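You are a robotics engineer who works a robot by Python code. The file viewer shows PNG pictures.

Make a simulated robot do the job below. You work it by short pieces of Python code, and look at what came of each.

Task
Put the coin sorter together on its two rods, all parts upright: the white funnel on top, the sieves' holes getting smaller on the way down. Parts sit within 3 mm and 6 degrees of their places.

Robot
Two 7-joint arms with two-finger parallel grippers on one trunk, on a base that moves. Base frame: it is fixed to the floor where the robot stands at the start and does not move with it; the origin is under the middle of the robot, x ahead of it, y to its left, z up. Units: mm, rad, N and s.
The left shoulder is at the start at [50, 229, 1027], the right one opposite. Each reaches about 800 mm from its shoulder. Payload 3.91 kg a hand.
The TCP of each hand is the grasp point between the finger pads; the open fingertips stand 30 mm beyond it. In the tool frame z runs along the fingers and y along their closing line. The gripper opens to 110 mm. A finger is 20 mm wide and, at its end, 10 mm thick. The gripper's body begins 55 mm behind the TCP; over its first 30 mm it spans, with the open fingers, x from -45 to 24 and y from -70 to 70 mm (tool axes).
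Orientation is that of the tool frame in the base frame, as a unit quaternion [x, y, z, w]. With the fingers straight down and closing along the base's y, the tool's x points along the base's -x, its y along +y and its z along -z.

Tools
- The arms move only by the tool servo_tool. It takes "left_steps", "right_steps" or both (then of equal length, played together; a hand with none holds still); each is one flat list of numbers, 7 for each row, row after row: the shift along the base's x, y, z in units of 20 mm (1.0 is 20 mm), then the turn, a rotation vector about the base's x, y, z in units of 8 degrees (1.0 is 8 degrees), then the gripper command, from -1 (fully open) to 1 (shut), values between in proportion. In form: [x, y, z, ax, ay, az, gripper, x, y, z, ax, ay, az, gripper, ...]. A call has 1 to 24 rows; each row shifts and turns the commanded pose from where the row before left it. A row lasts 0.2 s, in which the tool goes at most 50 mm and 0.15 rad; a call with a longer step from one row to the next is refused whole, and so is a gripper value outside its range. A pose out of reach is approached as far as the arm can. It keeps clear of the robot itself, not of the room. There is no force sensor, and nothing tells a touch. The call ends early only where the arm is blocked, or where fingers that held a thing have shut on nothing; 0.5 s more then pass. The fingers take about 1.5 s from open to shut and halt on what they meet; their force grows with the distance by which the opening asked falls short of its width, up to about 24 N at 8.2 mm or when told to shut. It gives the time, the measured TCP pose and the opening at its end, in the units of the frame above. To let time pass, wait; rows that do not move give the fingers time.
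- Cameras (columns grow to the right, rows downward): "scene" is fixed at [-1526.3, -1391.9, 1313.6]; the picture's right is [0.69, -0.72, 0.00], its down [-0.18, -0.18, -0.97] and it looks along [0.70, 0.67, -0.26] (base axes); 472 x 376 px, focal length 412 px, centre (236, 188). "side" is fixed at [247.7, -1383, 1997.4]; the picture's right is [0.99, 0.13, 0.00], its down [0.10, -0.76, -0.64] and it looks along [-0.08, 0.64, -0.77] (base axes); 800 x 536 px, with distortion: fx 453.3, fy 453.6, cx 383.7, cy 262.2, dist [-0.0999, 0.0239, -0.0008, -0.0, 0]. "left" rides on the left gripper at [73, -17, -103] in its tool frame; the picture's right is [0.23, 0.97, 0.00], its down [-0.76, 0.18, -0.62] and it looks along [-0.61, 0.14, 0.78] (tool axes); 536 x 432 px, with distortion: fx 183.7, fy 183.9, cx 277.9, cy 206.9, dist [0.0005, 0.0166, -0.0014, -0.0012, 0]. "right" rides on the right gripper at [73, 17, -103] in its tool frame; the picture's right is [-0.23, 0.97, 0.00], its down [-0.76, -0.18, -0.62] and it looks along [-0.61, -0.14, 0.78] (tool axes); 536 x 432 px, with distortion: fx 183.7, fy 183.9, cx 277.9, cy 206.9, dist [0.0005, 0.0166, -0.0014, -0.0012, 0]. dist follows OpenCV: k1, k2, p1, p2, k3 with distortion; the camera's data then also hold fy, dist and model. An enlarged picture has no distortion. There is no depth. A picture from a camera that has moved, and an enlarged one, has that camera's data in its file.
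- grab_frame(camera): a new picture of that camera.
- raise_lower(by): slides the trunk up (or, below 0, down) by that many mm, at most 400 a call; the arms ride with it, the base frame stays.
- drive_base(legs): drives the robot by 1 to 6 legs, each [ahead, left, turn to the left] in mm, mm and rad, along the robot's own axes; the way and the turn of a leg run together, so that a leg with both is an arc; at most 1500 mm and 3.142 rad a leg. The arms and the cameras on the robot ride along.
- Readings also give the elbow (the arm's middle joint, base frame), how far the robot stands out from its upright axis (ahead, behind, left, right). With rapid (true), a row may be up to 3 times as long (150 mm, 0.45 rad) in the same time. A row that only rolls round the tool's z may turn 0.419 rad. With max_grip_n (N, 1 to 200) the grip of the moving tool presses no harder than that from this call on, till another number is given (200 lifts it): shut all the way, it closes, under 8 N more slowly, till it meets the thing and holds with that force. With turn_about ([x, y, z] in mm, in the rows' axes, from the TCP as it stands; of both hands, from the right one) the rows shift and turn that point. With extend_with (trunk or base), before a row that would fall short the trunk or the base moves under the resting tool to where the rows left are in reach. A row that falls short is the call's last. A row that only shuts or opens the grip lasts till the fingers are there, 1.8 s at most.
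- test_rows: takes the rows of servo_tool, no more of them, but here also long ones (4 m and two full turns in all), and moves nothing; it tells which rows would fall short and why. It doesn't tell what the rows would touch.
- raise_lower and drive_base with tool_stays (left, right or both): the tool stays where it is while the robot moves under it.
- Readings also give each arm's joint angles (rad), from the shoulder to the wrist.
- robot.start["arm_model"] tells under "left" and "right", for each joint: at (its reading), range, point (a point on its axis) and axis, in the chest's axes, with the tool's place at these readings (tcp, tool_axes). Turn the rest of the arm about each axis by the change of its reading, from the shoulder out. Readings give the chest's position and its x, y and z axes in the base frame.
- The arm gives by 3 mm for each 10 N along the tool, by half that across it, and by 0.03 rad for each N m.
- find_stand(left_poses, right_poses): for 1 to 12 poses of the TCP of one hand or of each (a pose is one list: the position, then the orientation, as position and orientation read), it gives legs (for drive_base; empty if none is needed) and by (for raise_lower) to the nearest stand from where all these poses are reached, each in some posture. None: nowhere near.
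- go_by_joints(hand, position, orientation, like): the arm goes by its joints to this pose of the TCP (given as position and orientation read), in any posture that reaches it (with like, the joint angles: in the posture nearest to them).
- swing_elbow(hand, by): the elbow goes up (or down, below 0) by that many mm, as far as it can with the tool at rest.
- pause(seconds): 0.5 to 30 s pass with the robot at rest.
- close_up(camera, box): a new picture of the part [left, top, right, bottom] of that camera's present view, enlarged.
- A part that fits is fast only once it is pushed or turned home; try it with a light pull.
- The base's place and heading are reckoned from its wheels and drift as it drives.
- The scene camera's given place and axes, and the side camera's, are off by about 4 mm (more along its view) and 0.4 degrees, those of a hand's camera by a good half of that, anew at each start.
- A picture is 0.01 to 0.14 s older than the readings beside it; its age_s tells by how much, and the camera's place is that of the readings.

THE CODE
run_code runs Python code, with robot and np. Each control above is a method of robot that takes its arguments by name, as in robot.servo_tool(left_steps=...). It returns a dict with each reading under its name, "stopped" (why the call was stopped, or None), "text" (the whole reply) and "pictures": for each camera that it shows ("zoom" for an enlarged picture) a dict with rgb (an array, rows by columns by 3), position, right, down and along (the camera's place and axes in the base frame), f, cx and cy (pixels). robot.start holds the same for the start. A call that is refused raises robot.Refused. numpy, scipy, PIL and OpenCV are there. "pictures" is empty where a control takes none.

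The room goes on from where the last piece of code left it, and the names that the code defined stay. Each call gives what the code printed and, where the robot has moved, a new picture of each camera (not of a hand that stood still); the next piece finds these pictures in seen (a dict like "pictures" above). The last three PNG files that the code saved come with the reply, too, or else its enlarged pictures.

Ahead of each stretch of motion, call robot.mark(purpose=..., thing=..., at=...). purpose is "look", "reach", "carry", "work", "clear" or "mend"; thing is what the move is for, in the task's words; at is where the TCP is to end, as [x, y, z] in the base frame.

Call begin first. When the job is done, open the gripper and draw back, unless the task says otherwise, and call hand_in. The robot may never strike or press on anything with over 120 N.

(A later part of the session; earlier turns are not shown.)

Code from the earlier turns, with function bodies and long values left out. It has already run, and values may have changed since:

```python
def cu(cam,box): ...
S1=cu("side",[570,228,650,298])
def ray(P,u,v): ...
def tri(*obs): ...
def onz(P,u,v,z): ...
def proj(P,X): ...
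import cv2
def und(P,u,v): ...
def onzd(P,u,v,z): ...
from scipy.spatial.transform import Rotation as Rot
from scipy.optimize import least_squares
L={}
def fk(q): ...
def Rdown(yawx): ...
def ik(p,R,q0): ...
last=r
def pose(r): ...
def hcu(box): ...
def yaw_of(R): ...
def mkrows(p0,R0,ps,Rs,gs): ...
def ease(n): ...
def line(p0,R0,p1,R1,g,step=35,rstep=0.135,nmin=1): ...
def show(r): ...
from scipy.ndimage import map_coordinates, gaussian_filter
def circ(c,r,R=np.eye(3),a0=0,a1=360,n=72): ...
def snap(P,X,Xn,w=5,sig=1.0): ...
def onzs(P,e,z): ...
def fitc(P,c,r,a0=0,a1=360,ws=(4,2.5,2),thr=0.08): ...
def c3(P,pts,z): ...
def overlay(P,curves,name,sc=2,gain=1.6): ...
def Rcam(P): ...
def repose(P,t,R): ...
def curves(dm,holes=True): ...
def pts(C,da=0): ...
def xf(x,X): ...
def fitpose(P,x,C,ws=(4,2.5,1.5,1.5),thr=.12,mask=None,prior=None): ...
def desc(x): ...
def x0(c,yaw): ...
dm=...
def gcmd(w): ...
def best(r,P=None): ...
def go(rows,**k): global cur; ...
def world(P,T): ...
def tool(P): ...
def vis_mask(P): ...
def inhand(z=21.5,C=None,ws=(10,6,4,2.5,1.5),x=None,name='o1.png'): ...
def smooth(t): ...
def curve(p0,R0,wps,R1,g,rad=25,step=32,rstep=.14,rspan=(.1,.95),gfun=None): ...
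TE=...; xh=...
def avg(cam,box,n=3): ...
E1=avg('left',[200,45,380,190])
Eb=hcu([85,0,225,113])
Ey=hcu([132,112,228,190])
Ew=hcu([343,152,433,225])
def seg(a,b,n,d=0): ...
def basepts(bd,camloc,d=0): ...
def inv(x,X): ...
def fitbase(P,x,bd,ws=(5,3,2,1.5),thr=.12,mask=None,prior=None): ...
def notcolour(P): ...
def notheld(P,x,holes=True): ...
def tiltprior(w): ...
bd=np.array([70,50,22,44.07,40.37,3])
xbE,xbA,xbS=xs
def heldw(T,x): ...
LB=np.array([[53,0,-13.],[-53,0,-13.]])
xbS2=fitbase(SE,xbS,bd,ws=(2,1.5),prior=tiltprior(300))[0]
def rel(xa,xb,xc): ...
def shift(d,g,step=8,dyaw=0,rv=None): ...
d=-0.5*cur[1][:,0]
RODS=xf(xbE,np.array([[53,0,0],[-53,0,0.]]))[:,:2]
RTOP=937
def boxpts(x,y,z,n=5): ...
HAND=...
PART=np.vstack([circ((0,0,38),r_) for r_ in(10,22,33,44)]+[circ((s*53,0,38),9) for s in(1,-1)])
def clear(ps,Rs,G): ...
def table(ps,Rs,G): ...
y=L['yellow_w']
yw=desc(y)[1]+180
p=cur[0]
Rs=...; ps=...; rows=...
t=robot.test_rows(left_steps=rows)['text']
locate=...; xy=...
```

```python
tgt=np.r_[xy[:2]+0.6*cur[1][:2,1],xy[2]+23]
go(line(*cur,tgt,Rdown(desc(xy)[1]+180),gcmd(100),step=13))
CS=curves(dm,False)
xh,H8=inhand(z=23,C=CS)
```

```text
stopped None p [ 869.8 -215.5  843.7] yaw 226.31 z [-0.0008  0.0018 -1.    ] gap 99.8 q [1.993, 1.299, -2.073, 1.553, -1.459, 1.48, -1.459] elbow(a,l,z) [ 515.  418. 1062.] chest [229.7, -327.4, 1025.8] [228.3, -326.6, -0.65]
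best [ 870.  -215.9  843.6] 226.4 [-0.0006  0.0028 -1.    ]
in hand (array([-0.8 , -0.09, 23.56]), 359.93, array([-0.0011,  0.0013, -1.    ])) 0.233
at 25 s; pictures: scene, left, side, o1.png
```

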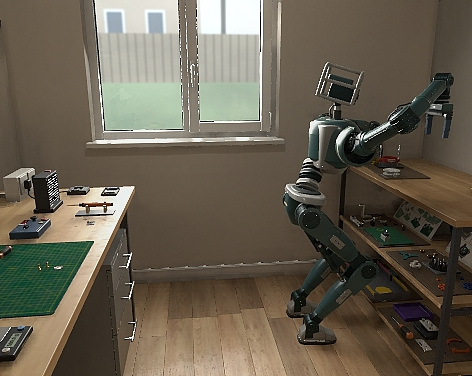

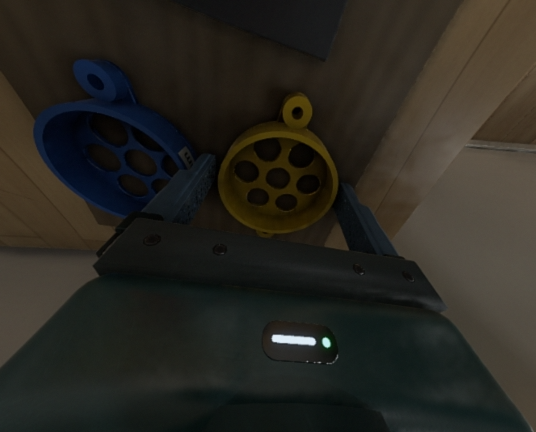

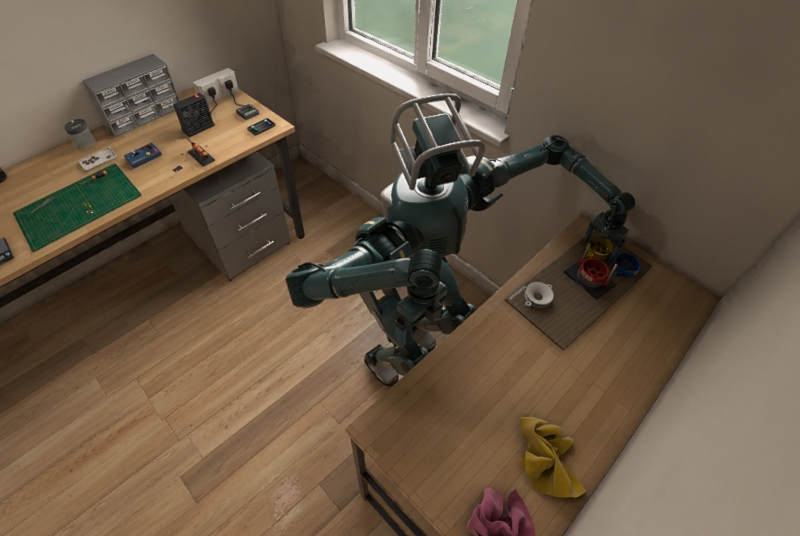

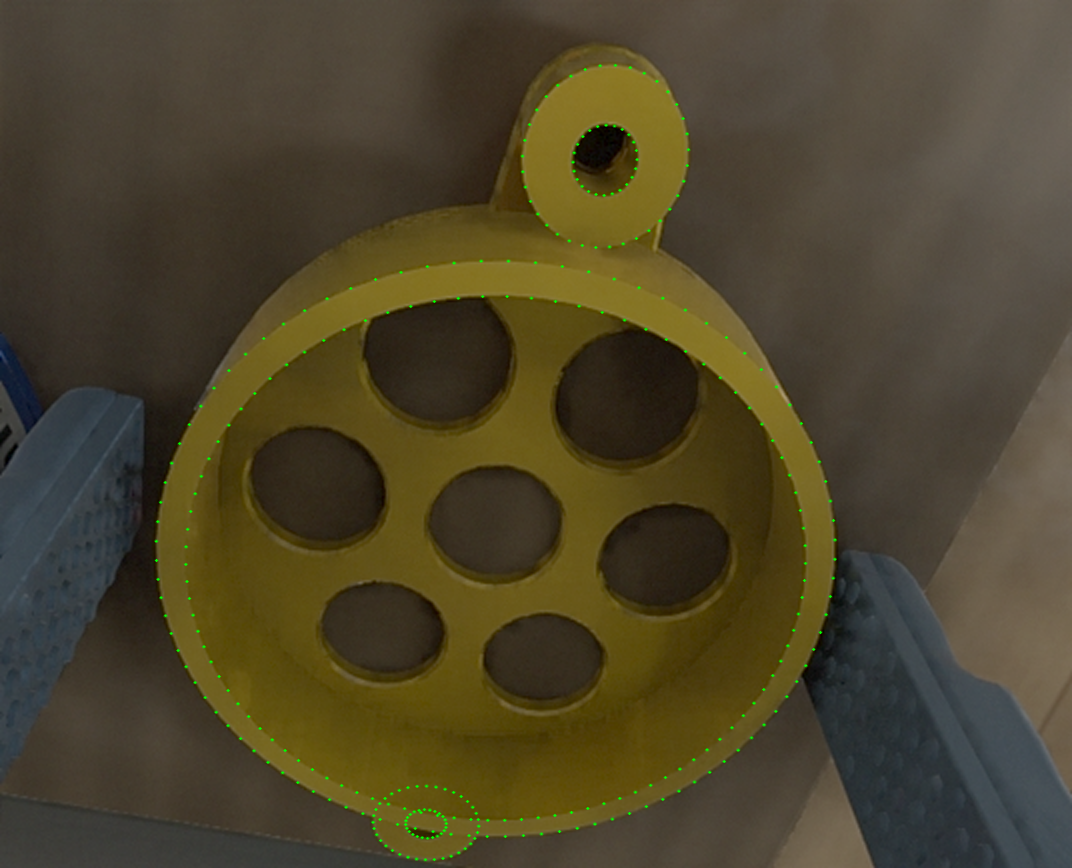

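```python
def grip_and_carry(thing,C,zend,dropz=13.5):
    global xh
    go([0,0,0,0,0,0,1])
    xh,_=inhand(x=xh,C=C,ws=(4,2.5,1.5),name=None)
    if not(80<last['left_finger_gap']<92 and abs(xh[0])<3): print('CHECK GRIP');return False
    Rp=Rot.from_euler('z',SYaw,degrees=True).as_matrix();Rt=Rp@Rot.from_rotvec(xh[3:]).as_matrix().T
    pt=np.r_[SCen,937+11+dropz]-Rt@xh[:3];p=cur[0]
    rows,ps,Rs=curve(*cur,[[p[0],p[1],pt[2]+12],pt],Rt,1,rad=55,rspan=(.15,.95))
    G=np.vstack([HAND,PART]);t=robot.test_rows(left_steps=rows)['text'];cl=clear(ps,Rs,G);print(t,cl.round(),pt)
    if 'every row' not in t or cl.min()<3: table(ps,Rs,G);return False
    robot.mark(purpose="carry",thing=thing,at=[float(pt[0]),float(pt[1]),zend])
    go(rows);xh,_=inhand(x=xh,C=C,ws=(4,2.5,1.5),name=None);return True
def offset(nstack):
    """fit plate edges + top rim of the stack in the hand camera"""
    P=avg('left',[200,45,380,190]);Pw=world(P,cur);b=bd.copy();b[2]+=HS*nstack
    nh=notheld(P,xh);m=lambda X,e:nh(X,e)&~((X[:,2]>1)&(abs(abs(X[:,0])-53)<3.1))
    x,e,_=fitbase(Pw,xbE,b,ws=(6,4,2.5,1.5),mask=m,prior=tiltprior(3000));print('base',desc(x),round(e,3))
    o=inv(x,xf(heldw(cur,xh),LB));print('lug bottoms',o.round(2))
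    overlay(Pw,[xf(x,basepts(b,inv(x,Pw['position']))),xf(x,circ((53,0,116),3,n=16))],'o1.png',gain=2)
    S=avg("side",[560,225,650,305]);xs_=rel(x,heldw(cur,xh),xbS2);xs_[2]+=2
    overlay(S,[xf(xs_,pts(curves(dm,False)[2:])),xf(xbS2,basepts(b,inv(xbS2,S['position'])))],'o2.png',sc=1.4,gain=2)
    overlay(cu("scene",[368,135,408,175]),[],'o3.png')
    return x,o
SCen=np.array([819.9,-354.3]);SYaw=314.33;HS=24.
if grip_and_carry("yellow sieve (20.1 mm holes)",CS,900.): xb,o=offset(1)
```

```text
stopped None p [ 869.8 -215.5  843.7] yaw 226.92 z [-0.0008  0.0018 -1.    ] gap 87.1 q [1.991, 1.299, -2.072, 1.553, -1.461, 1.48, -1.452] elbow(a,l,z) [ 515.  418. 1062.] chest [229.7, -327.4, 1025.8] [228.3, -326.6, -0.65]
best [ 870.1 -215.9  844.2] 226.93 [-0.0009  0.0019 -1.    ]
in hand (array([-0.83,  0.02, 23.63]), 0.4, array([-0.0009,  0.002 , -1.    ])) 0.234
every row is in reach [20. 22. 34. 48. 64. 70. 73. 75. 74. 63. 44. 26. 21. 16. 11. 10.  8. 10.] [ 820.54720928 -354.85201992  985.12427556]
stopped None p [ 821.2 -353.4  985.8] yaw 314.1 z [ 0.0029 -0.0034 -1.    ] gap 87.1 q [2.21, 0.93, -2.028, 1.51, -1.211, 1.662, 0.361] elbow(a,l,z) [ 586.  363. 1142.] chest [229.4, -328.1, 1026.2] [228.3, -326.6, -0.65]
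best [ 821.2 -353.4  985.6] 314.22 [ 0.0029 -0.004  -1.    ]
in hand (array([-0.81,  0.02, 23.71]), 0.44, array([-0.0012,  0.0006, -1.    ])) 0.245
base (array([ 822.26, -354.82,  819.63]), 314.26, array([-0.0132, -0.    ,  0.9999])) 0.213
lug bottoms [[ 51.83   1.   129.08]
 [-54.16   1.89 129.4 ]]
at 31 s; pictures: scene, left, side, o1.png, o2.png, o3.png
```

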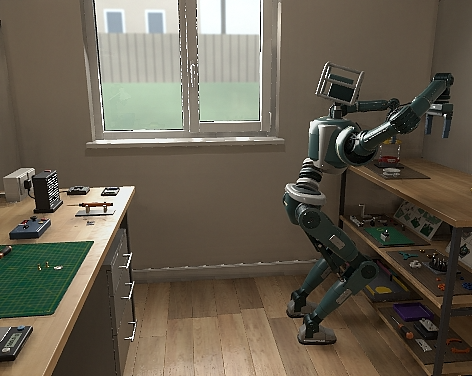

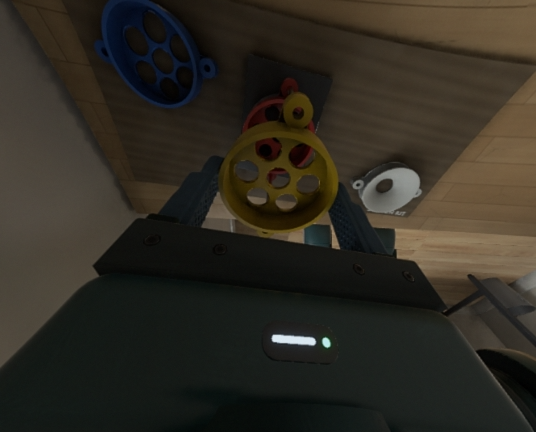

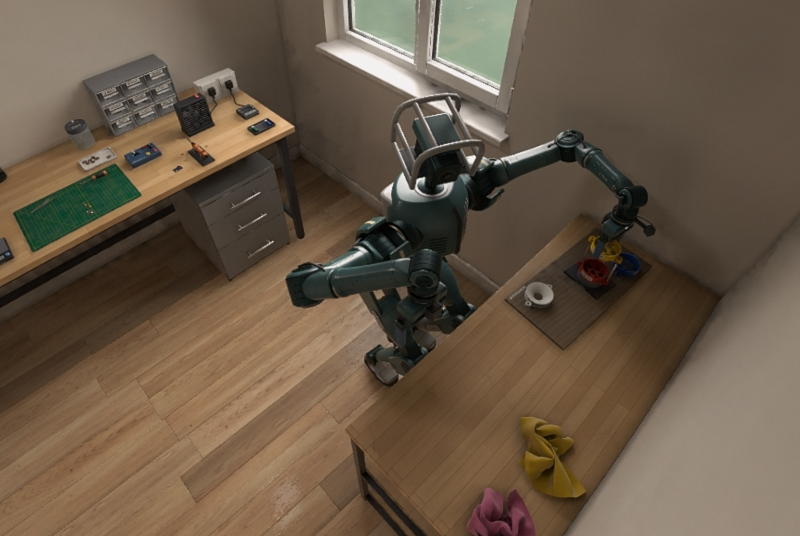

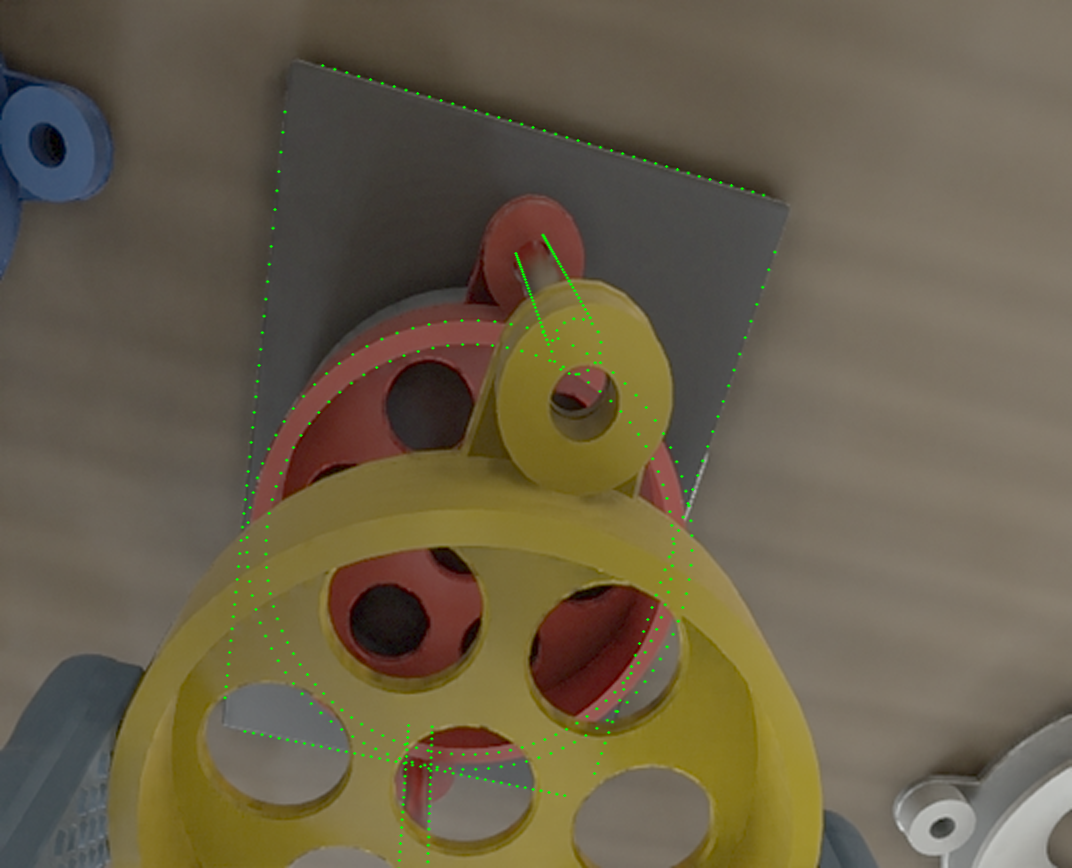

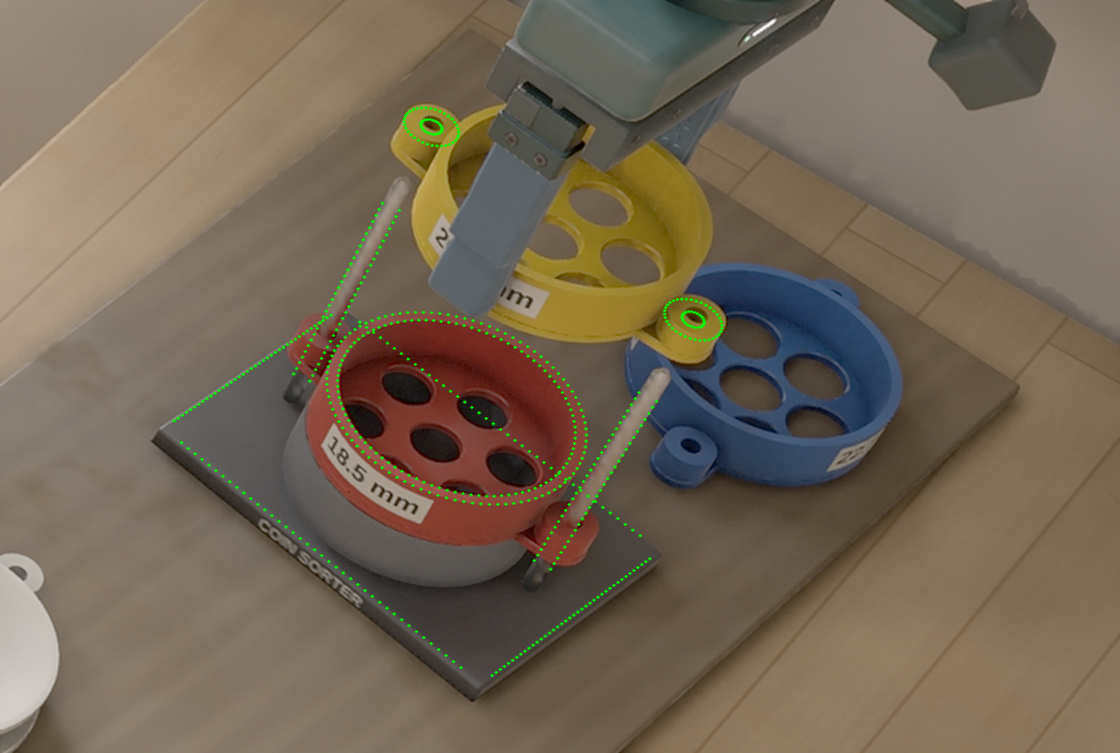

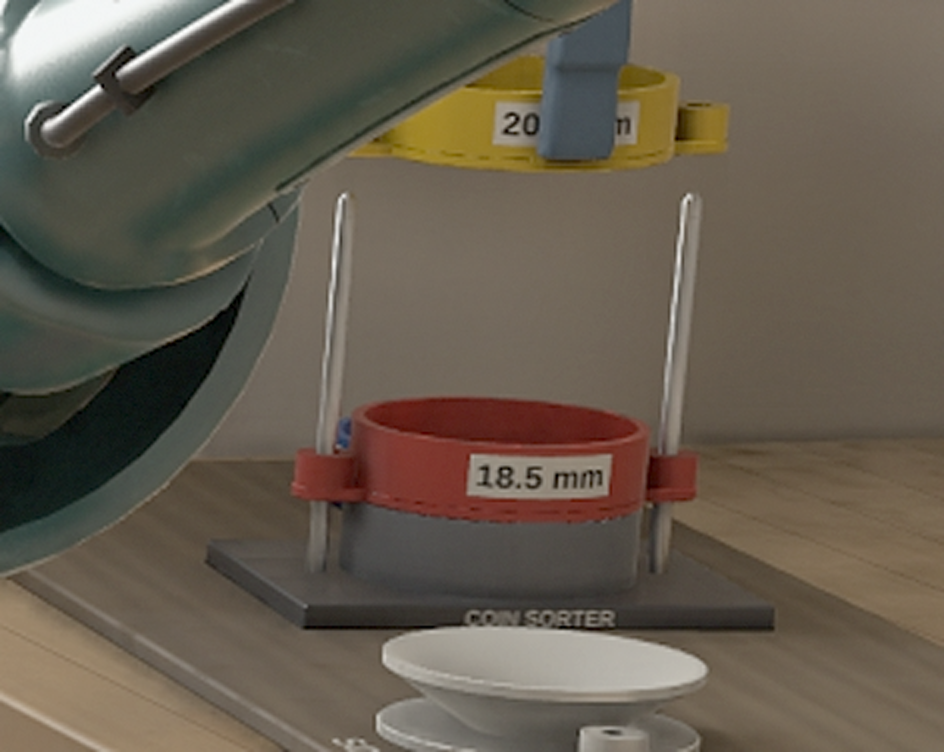

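```python
REF=[(E1,[200,45,380,190]),(Eb,[85,0,225,113]),(Ew,[343,152,433,225]),(Ey,[132,112,228,190])]
def prep(P):
    g=np.log(P['rgb'].astype(np.float32).mean(2)+6);g=gaussian_filter(g,1.0)-gaussian_filter(g,8)
    return np.clip(128+g*350,0,255).astype(np.uint8)
def refpose(gone):
    """tool pose in the frame of the red hover, from static features"""
    obs=[]
    for P0,box in REF:
        P1=avg('left',box,2);a,b=prep(P0),prep(P1)
        u=cv2.goodFeaturesToTrack(a,400,.01,7,blockSize=7)
        v,st_,_=cv2.calcOpticalFlowPyrLK(a,b,u,None,winSize=(25,25),maxLevel=3);u2,_,_=cv2.calcOpticalFlowPyrLK(b,a,v,None,winSize=(25,25),maxLevel=3)
        u,v,u2=u[:,0].astype(float),v[:,0].astype(float),u2[:,0]
        X=onzs(world(P0,TE),u,815);Xt=onzs(tool(P0),u,25)
        k=(np.linalg.norm(u-u2,axis=1)<.3)&(np.hypot(Xt[:,0],Xt[:,1])>58)&(np.hypot(Xt[:,0]-53,Xt[:,1])>17)&(Xt[:,0]>-55)&~((Xt[:,0]<18)&(Xt[:,1]<0)&(Xt[:,1]>-75+Xt[:,0]*.8))&~((Xt[:,0]<16)&(Xt[:,1]>0)&(Xt[:,1]<66-Xt[:,0]*1.1))
        for c in gone:k&=np.linalg.norm(X[:,:2]-c[:2],axis=1)>72
        obs.append((P1,X[k],v[k]))
    def T(y):return TE[0]+y[:3],Rot.from_rotvec(y[3:]).as_matrix()@TE[1]
    f=lambda y:np.concatenate([(proj(world(P,T(y)),X)-v).ravel() for P,X,v in obs if len(X)])
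    y=np.r_[cur[0]-TE[0],Rot.from_matrix(cur[1]@TE[1].T).as_rotvec()]
    for fs in(3,1,.3):s=least_squares(f,y,loss='cauchy',f_scale=fs,x_scale=[1,1,1,.005,.005,.005]);y=s.x
    print('n',[len(o[1]) for o in obs],'res',np.median(abs(s.fun)).round(3),'pose',T(y)[0].round(2),round(yaw_of(T(y)[1]),2),T(y)[1][:,2].round(4))
    o=inv(xbE,xf(heldw(T(y),xh),LB));print('lug bottoms',o.round(2));return T(y),o
Tv,o=refpose([L['yellow_w'],xbE])
```

```text
n [44, 223, 116, 2] res 0.223 pose [ 820.28 -353.42  985.51] 314.27 [ 0.003  -0.0023 -1.    ]
lug bottoms [[ 52.35   0.09 132.29]
 [-53.65   1.04 131.89]]
at 31 s; pictures: 104_zoom.png, 105_zoom.png, 106_zoom.png
```

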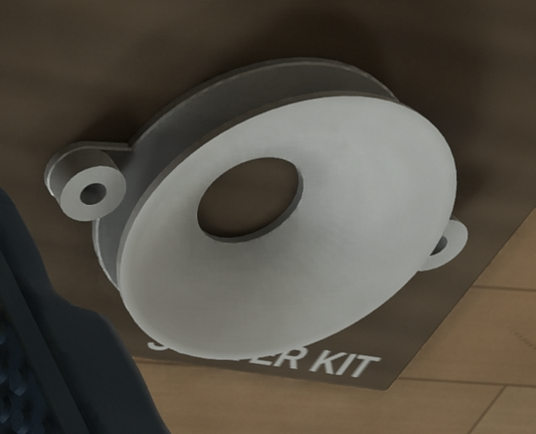

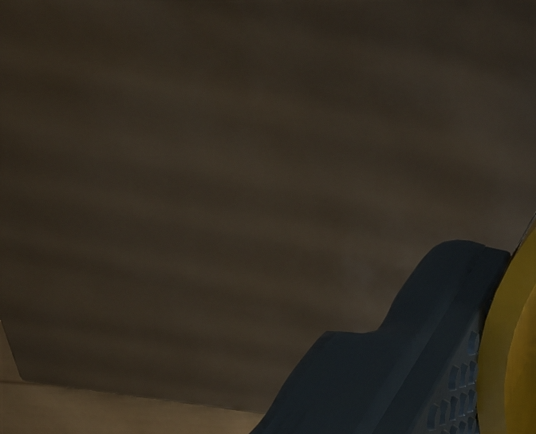

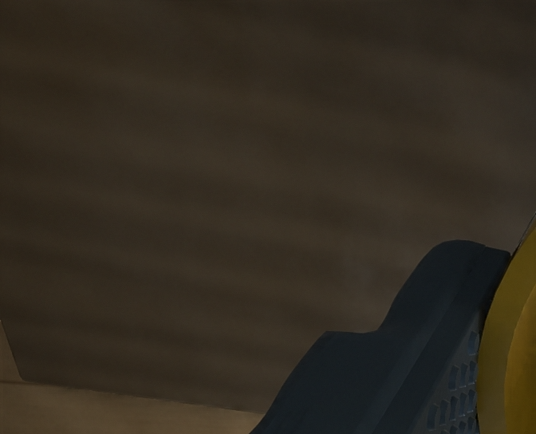

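```python
Rb=Rot.from_euler('z',SYaw,degrees=True).as_matrix()
def thread(dx,dy,dyaw,dz=25):
    c=Rb@np.array([dx,dy,0]);zs=-dz*ease(7);fr=[.5,1,1,1,1,1,1]
    go(mkrows(np.zeros(3),np.eye(3),[c*f+[0,0,z] for f,z in zip(fr,zs)],[Rot.from_euler('z',dyaw*f,degrees=True).as_matrix() for f in fr],[1]*7))
def same(a,b): return np.linalg.norm(a[:3]-b[:3])<.8 and (Rot.from_rotvec(a[3:])*Rot.from_rotvec(b[3:]).inv()).magnitude()<.015
z0=cur[0][2]
thread(.8,-.8,.5)
xh2,_=inhand(x=xh,C=CS,ws=(6,4,2.5,1.5));overlay(cu("scene",[368,135,408,175]),[],'o2.png')
if same(xh,xh2) and cur[0][2]<z0-22.5:
    zt=838.2+24+13.5+xh2[2]+.3
    go(shift([0,0,zt-cur[0][2]],1,step=14))
    xh3,_=inhand(x=xh,C=CS,ws=(6,4,2.5,1.5),name=None);overlay(cu("scene",[368,135,408,175]),[],'o3.png')
```

```text
stopped None p [ 819.5 -354.6  958.8] yaw 314.72 z [-0.0029  0.0034 -1.    ] gap 87.1 q [2.164, 0.942, -2.039, 1.539, -1.234, 1.614, 0.382] elbow(a,l,z) [ 588.  365. 1128.] chest [229.5, -328.1, 1026.2] [228.3, -326.6, -0.65]
best [ 820.4 -354.5  958.4] 314.71 [-0.0033  0.0026 -1.    ]
in hand (array([-0.81,  0.02, 23.72]), 0.44, array([-0.0018,  0.0004, -1.    ])) 0.233
stopped None p [ 819.7 -356.1  900.8] yaw 314.72 z [-0.0011  0.0026 -1.    ] gap 87.1 q [2.063, 0.972, -2.061, 1.597, -1.3, 1.497, 0.408] elbow(a,l,z) [ 592.  369. 1108.] chest [229.5, -328.1, 1026.2] [228.3, -326.6, -0.65]
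best [ 819.8 -356.   900.8] 314.69 [-0.0025  0.0032 -1.    ]
in hand (array([-0.79,  0.04, 23.68]), 0.4, array([-0.0018,  0.0014, -1.    ])) 0.017
at 34 s; pictures: scene, left, side, o1.png, o2.png, o3.png
```

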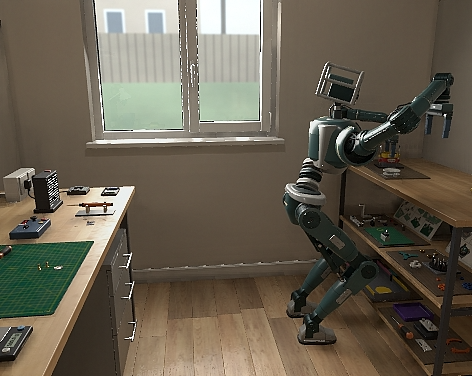

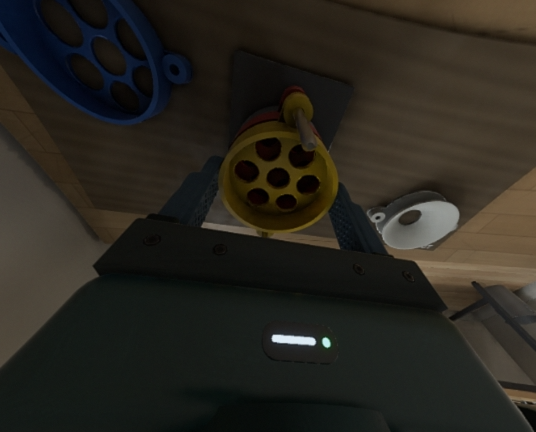

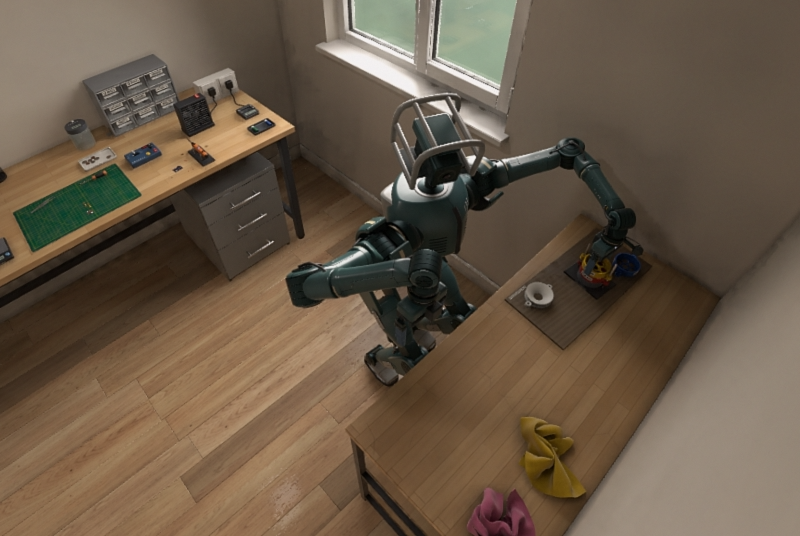

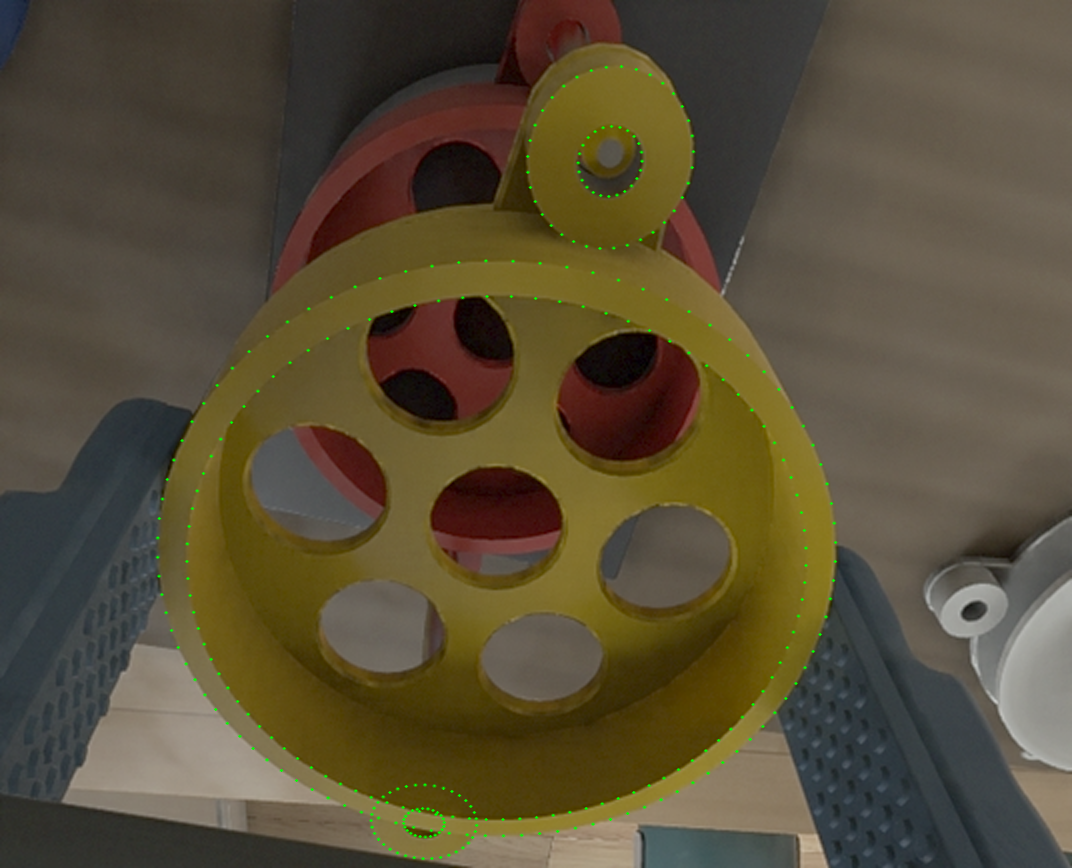

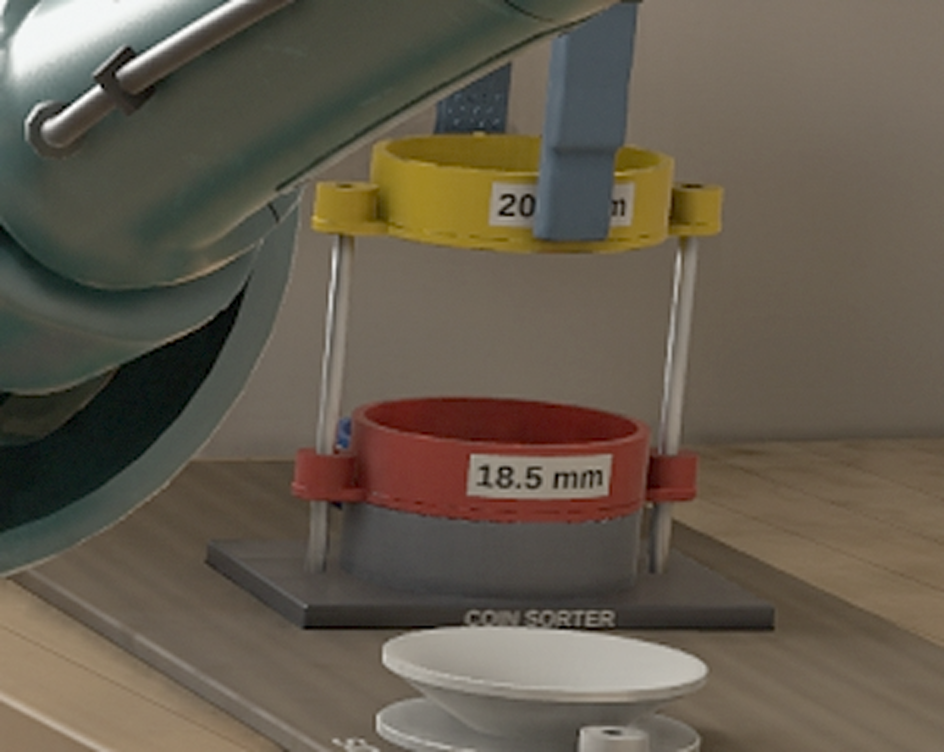

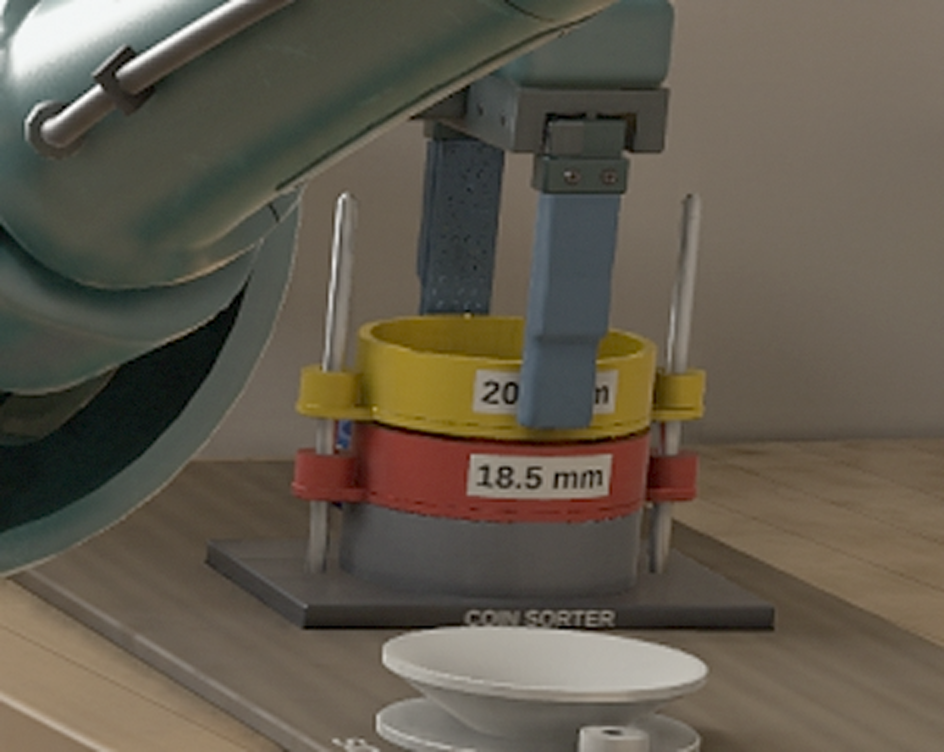

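```python
def release_and_reach(old,new,y,C,down=0,zh=885,w=100,rspan=(.2,.85)):
    p=cur[0];yw=desc(y)[1]+180
    robot.mark(purpose="clear",thing=old,at=(p-[0,0,down]).round(1).tolist())
    go(([0,0,-down/20,0,0,0,1] if down else [])+[0,0,0,0,0,0,gcmd(w)]);p=cur[0]
    rows,ps,Rs=curve(*cur,[[p[0],p[1],985],[y[0],y[1],985],[y[0],y[1],zh]],Rdown(yw),gcmd(w),rad=55,step=32,rspan=rspan)
    t=robot.test_rows(left_steps=rows)['text'];cl=clear(ps,Rs,HAND);print(t,cl.round())
    if 'every row' in t and cl[2:].min()>11:
        robot.mark(purpose="reach",thing=new,at=[float(y[0]),float(y[1]),842.])
        go(rows);return locate(y,C)
    table(ps,Rs,HAND)
res=release_and_reach("yellow sieve (20.1 mm holes)","blue sieve (largest holes)",L['blue_w'],CS,down=1.7)
overlay(cu("scene",[368,135,408,175]),[],'o3.png')
```

```text
stopped None p [ 819.2 -356.4  899. ] yaw 315.23 z [-0.0003  0.0045 -1.    ] gap 99.9 q [2.059, 0.972, -2.063, 1.6, -1.304, 1.491, 0.419] elbow(a,l,z) [ 594.  372. 1109.] chest [229.4, -328.1, 1026.2] [228.3, -326.6, -0.65]
best [ 819.4 -356.2  898.8] 315.18 [-0.0022  0.004  -1.    ]
every row is in reach [ 22.  33.  49.  57.  54.  47.  43.  36.  32.  40.  54.  69.  87. 104. 105.  90.  75.  61.  52.  48.]
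stopped None p [ 954.6 -279.3  885.2] yaw 231.44 z [-0.0098  0.0019 -1.    ] gap 99.9 q [1.862, 0.909, -1.96, 0.955, -1.33, 1.553, -1.585] elbow(a,l,z) [ 618.  359. 1079.] chest [230.4, -327.9, 1026.9] [228.3, -326.6, -0.65]
best [ 955.3 -279.2  885.6] 231.46 [-0.0092  0.0017 -1.    ]
located (array([ 956.33, -280.62,  818.72]), 51.65, array([-0.0024, -0.0022,  1.    ])) 0.021
at 39 s; pictures: scene, left, side, o1.png, o3.png
```

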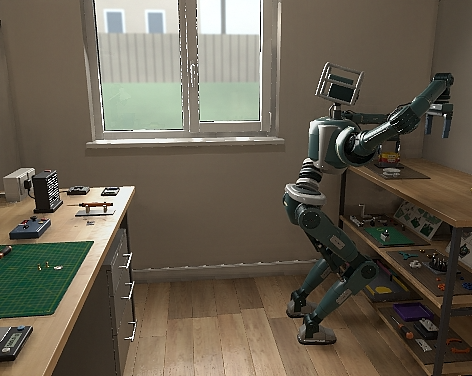

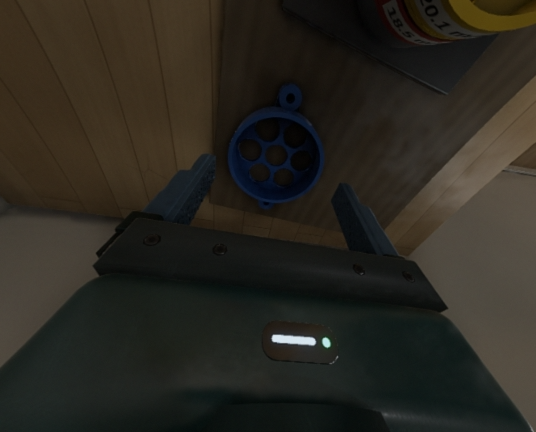

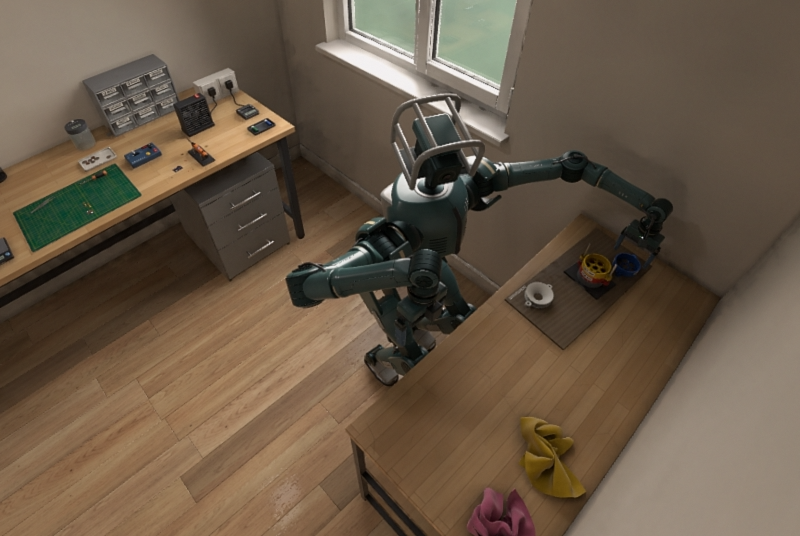

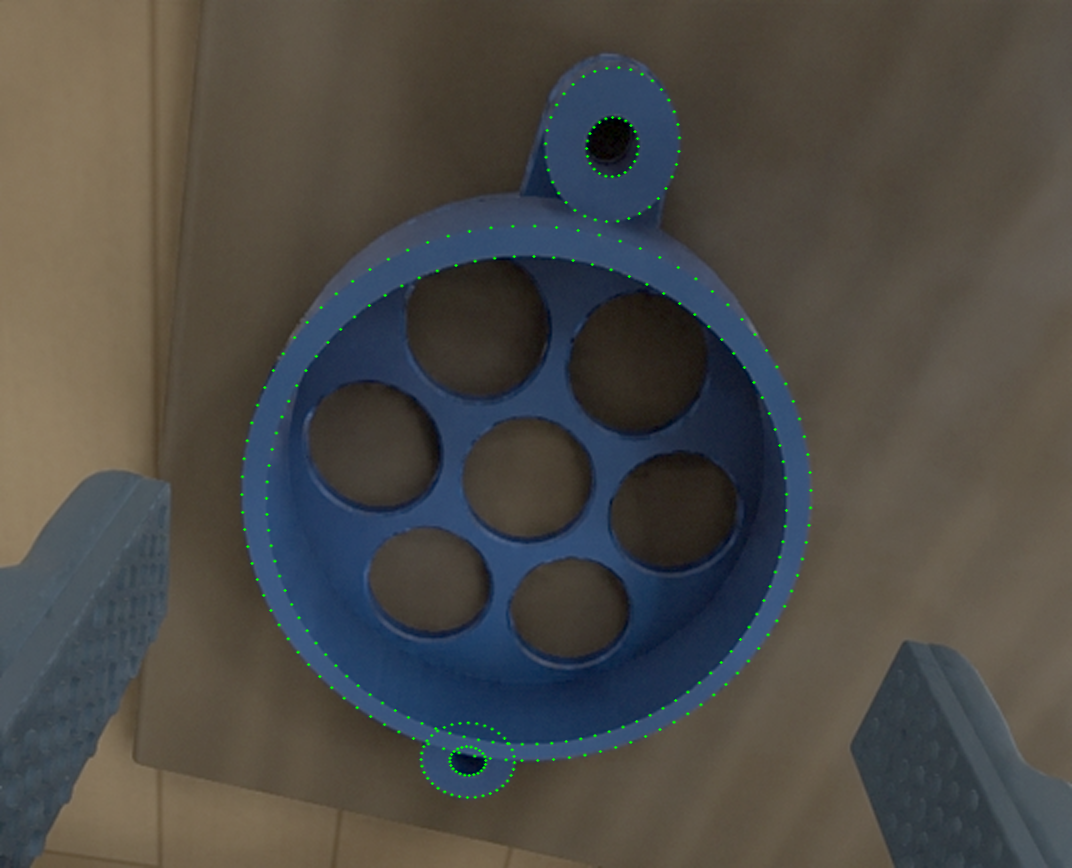

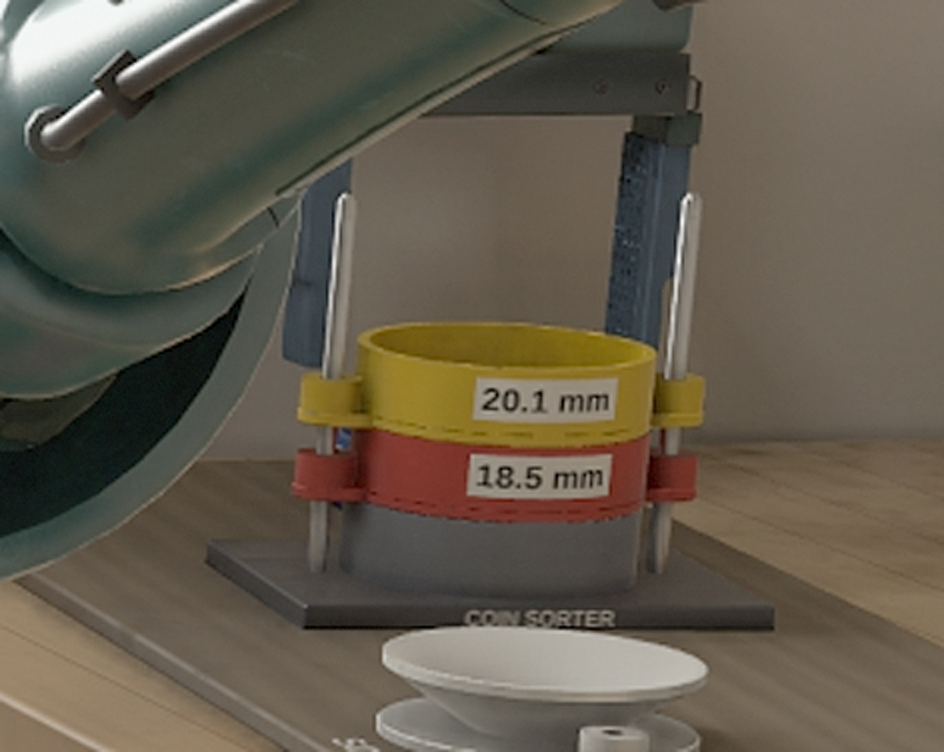

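```python
xbl=res[0]
go(line(*cur,np.r_[xbl[:2],xbl[2]+23],Rdown(desc(xbl)[1]+180),gcmd(100),step=13))
xh,H9=inhand(z=23,C=CS)
if np.hypot(*xh[:2])<2.5 and abs(xh[2]-23)<3 and abs(desc(xh)[2][2])>.9997:
    if grip_and_carry("blue sieve (largest holes)",CS,923.):
        Tv,o=refpose([L['yellow_w'],L['blue_w'],xbE])
        xb,o2=offset(2)
```

```text
stopped None p [ 957.3 -281.6  840.7] yaw 231.44 z [-0.0046 -0.0089 -1.    ] gap 99.9 q [1.792, 0.913, -1.997, 0.969, -1.311, 1.443, -1.583] elbow(a,l,z) [ 622.  362. 1060.] chest [230.3, -328.0, 1027.3] [228.3, -326.6, -0.65]
best [ 957.1 -281.4  841.4] 231.49 [-0.003  -0.0069 -1.    ]
in hand (array([ 0.61,  0.39, 21.49]), 359.87, array([ 0.0071, -0.0007, -1.    ])) 0.024
stopped None p [ 957.2 -281.5  840.7] yaw 231.54 z [ 0.0027 -0.0009 -1.    ] gap 86.9 q [1.796, 0.915, -2.0, 0.977, -1.319, 1.44, -1.574] elbow(a,l,z) [ 622.  357. 1064.] chest [230.3, -327.9, 1027.3] [228.3, -326.6, -0.65]
best [ 956.7 -280.3  840.3] 231.53 [ 0.0035  0.0004 -1.    ]
in hand (array([ 0.38,  0.01, 21.28]), 359.86, array([-0.0014, -0.0019, -1.    ])) 0.194
every row is in reach [36. 37. 45. 59. 77. 90. 92. 90. 82. 67. 51. 36. 23. 13.  8.  6.  9.] [ 819.63672791 -354.06774584  982.78149003]
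stopped None p [ 818.5 -354.   983.4] yaw 314.35 z [ 0.0071  0.0014 -1.    ] gap 86.9 q [2.213, 0.925, -2.033, 1.515, -1.211, 1.662, 0.374] elbow(a,l,z) [ 586.  365. 1139.] chest [230.3, -328.0, 1026.6] [228.3, -326.6, -0.65]
best [ 819.1 -354.4  983.9] 314.41 [ 0.006   0.0007 -1.    ]
in hand (array([ 0.42,  0.03, 21.34]), 359.84, array([-0.0028, -0.003 , -1.    ])) 0.247
n [29, 6, 118, 1] res 0.119 pose [ 818.93 -354.63  984.65] 314.49 [ 0.007   0.0037 -1.    ]
lug bottoms [[ 53.46  -0.77 133.8 ]
 [-52.54  -1.35 133.39]]
base (array([ 820.79, -355.42,  815.66]), 314.27, array([-0.0155,  0.0118,  0.9998])) 0.062
lug bottoms [[ 54.3    0.25 133.25]
 [-51.69  -0.3  134.61]]
at 46 s; pictures: scene, left, side, o1.png, o2.png, o3.png
```

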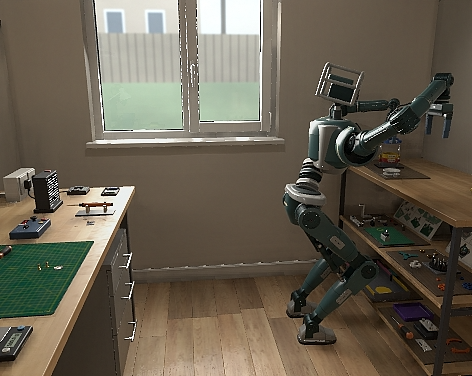

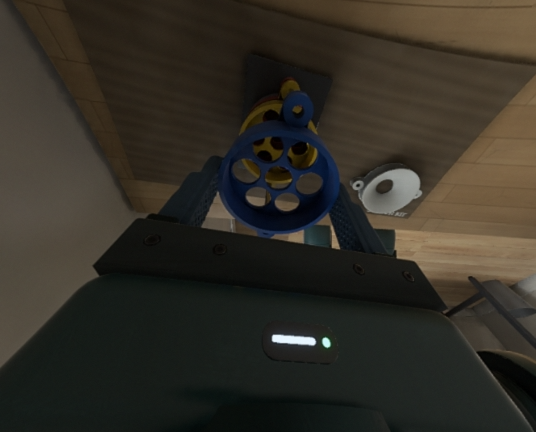

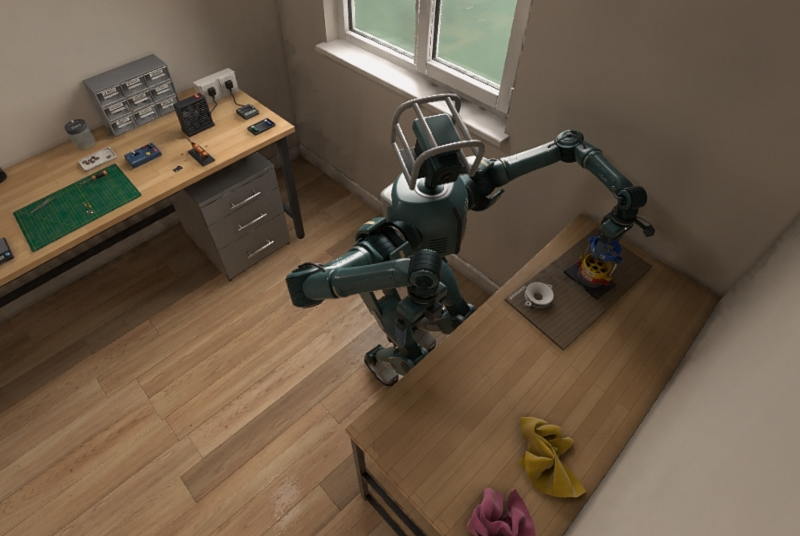

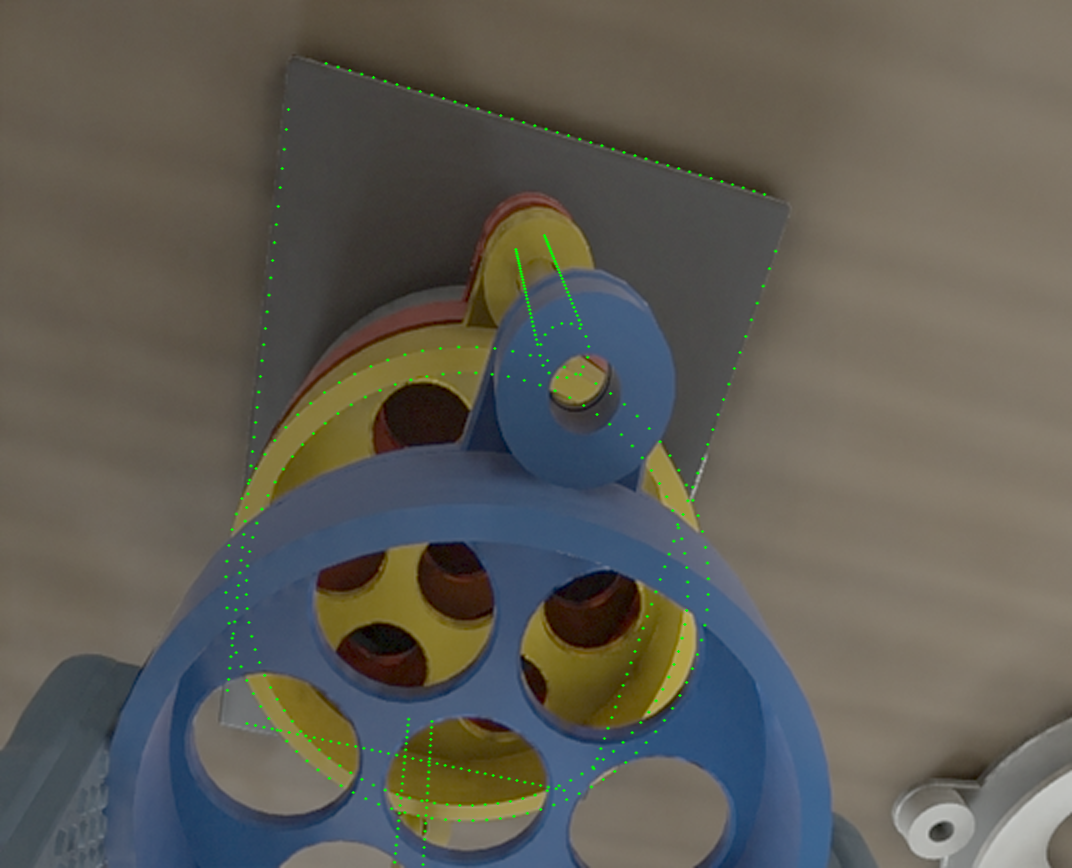

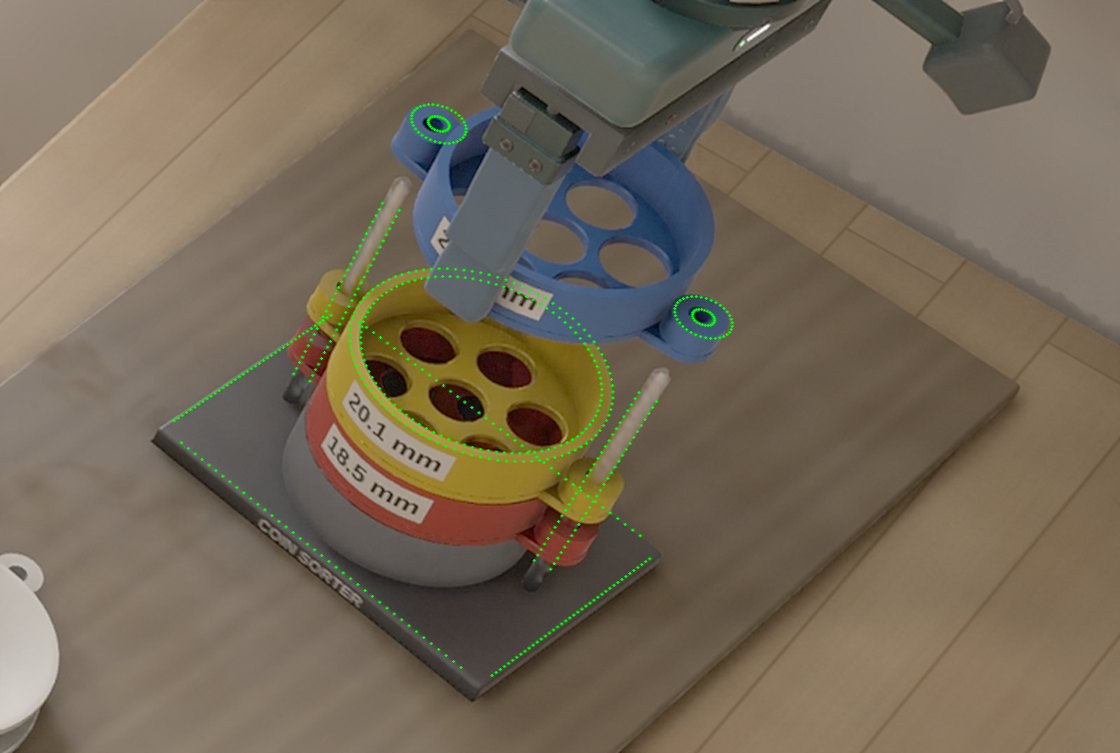

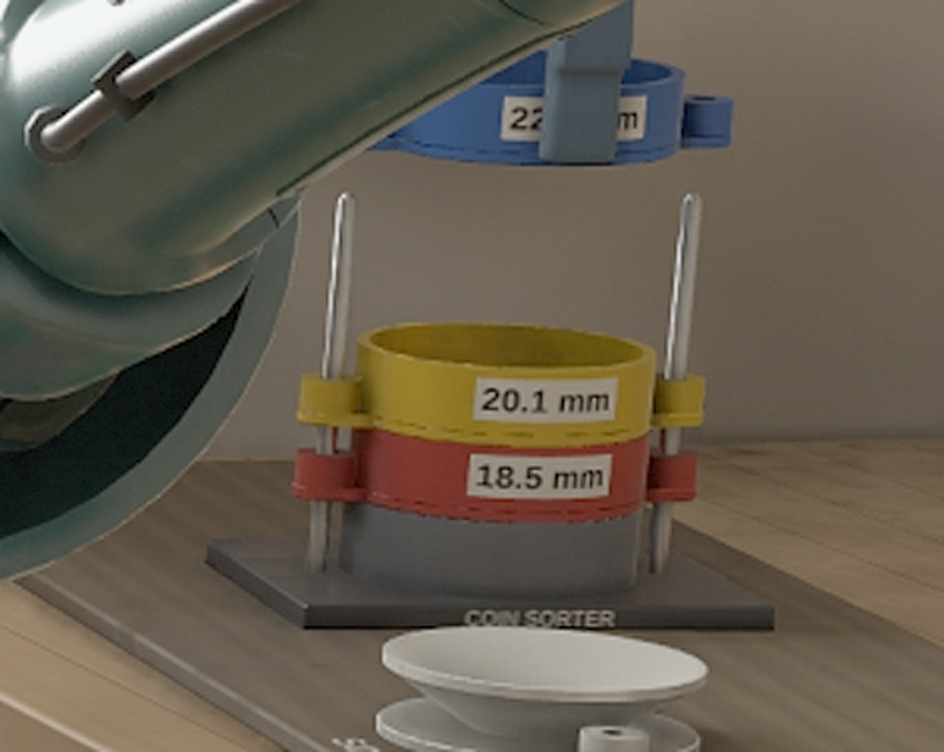

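```python
z0=cur[0][2]
thread(-.3,.9,-.3,dz=26)
xh2,_=inhand(x=xh,C=CS,ws=(6,4,2.5,1.5));overlay(cu("scene",[368,135,408,175]),[],'o2.png')
if same(xh,xh2) and cur[0][2]<z0-23:
    zt=837.8+47.5+13.5+xh2[2]
    go(shift([0,0,zt-cur[0][2]],1,step=12))
    xh3,_=inhand(x=xh,C=CS,ws=(6,4,2.5,1.5),name=None);overlay(cu("scene",[368,135,408,175]),[],'o3.png')
```

```text
stopped None p [ 818.2 -353.9  957.3] yaw 313.95 z [ 0.0079  0.0032 -1.    ] gap 86.9 q [2.175, 0.951, -2.042, 1.557, -1.244, 1.609, 0.379] elbow(a,l,z) [ 586.  368. 1131.] chest [230.4, -328.1, 1026.7] [228.3, -326.6, -0.65]
best [ 819.2 -354.   957.8] 313.92 [ 0.0081  0.0021 -1.    ]
in hand (array([ 0.41,  0.02, 21.38]), 359.87, array([-0.0022, -0.003 , -1.    ])) 0.248
stopped None p [ 817.8 -352.9  922.5] yaw 313.84 z [ 0.0089  0.0005 -1.    ] gap 86.9 q [2.112, 0.974, -2.058, 1.599, -1.286, 1.534, 0.394] elbow(a,l,z) [ 586.  373. 1113.] chest [230.4, -328.0, 1026.7] [228.3, -326.6, -0.65]
best [ 818.4 -353.5  921.8] 313.89 [ 0.009  -0.0011 -1.    ]
in hand (array([ 0.41,  0.02, 21.37]), 359.85, array([-0.0032, -0.0028, -1.    ])) 0.242
at 49 s; pictures: scene, left, side, o1.png, o2.png, o3.png
```

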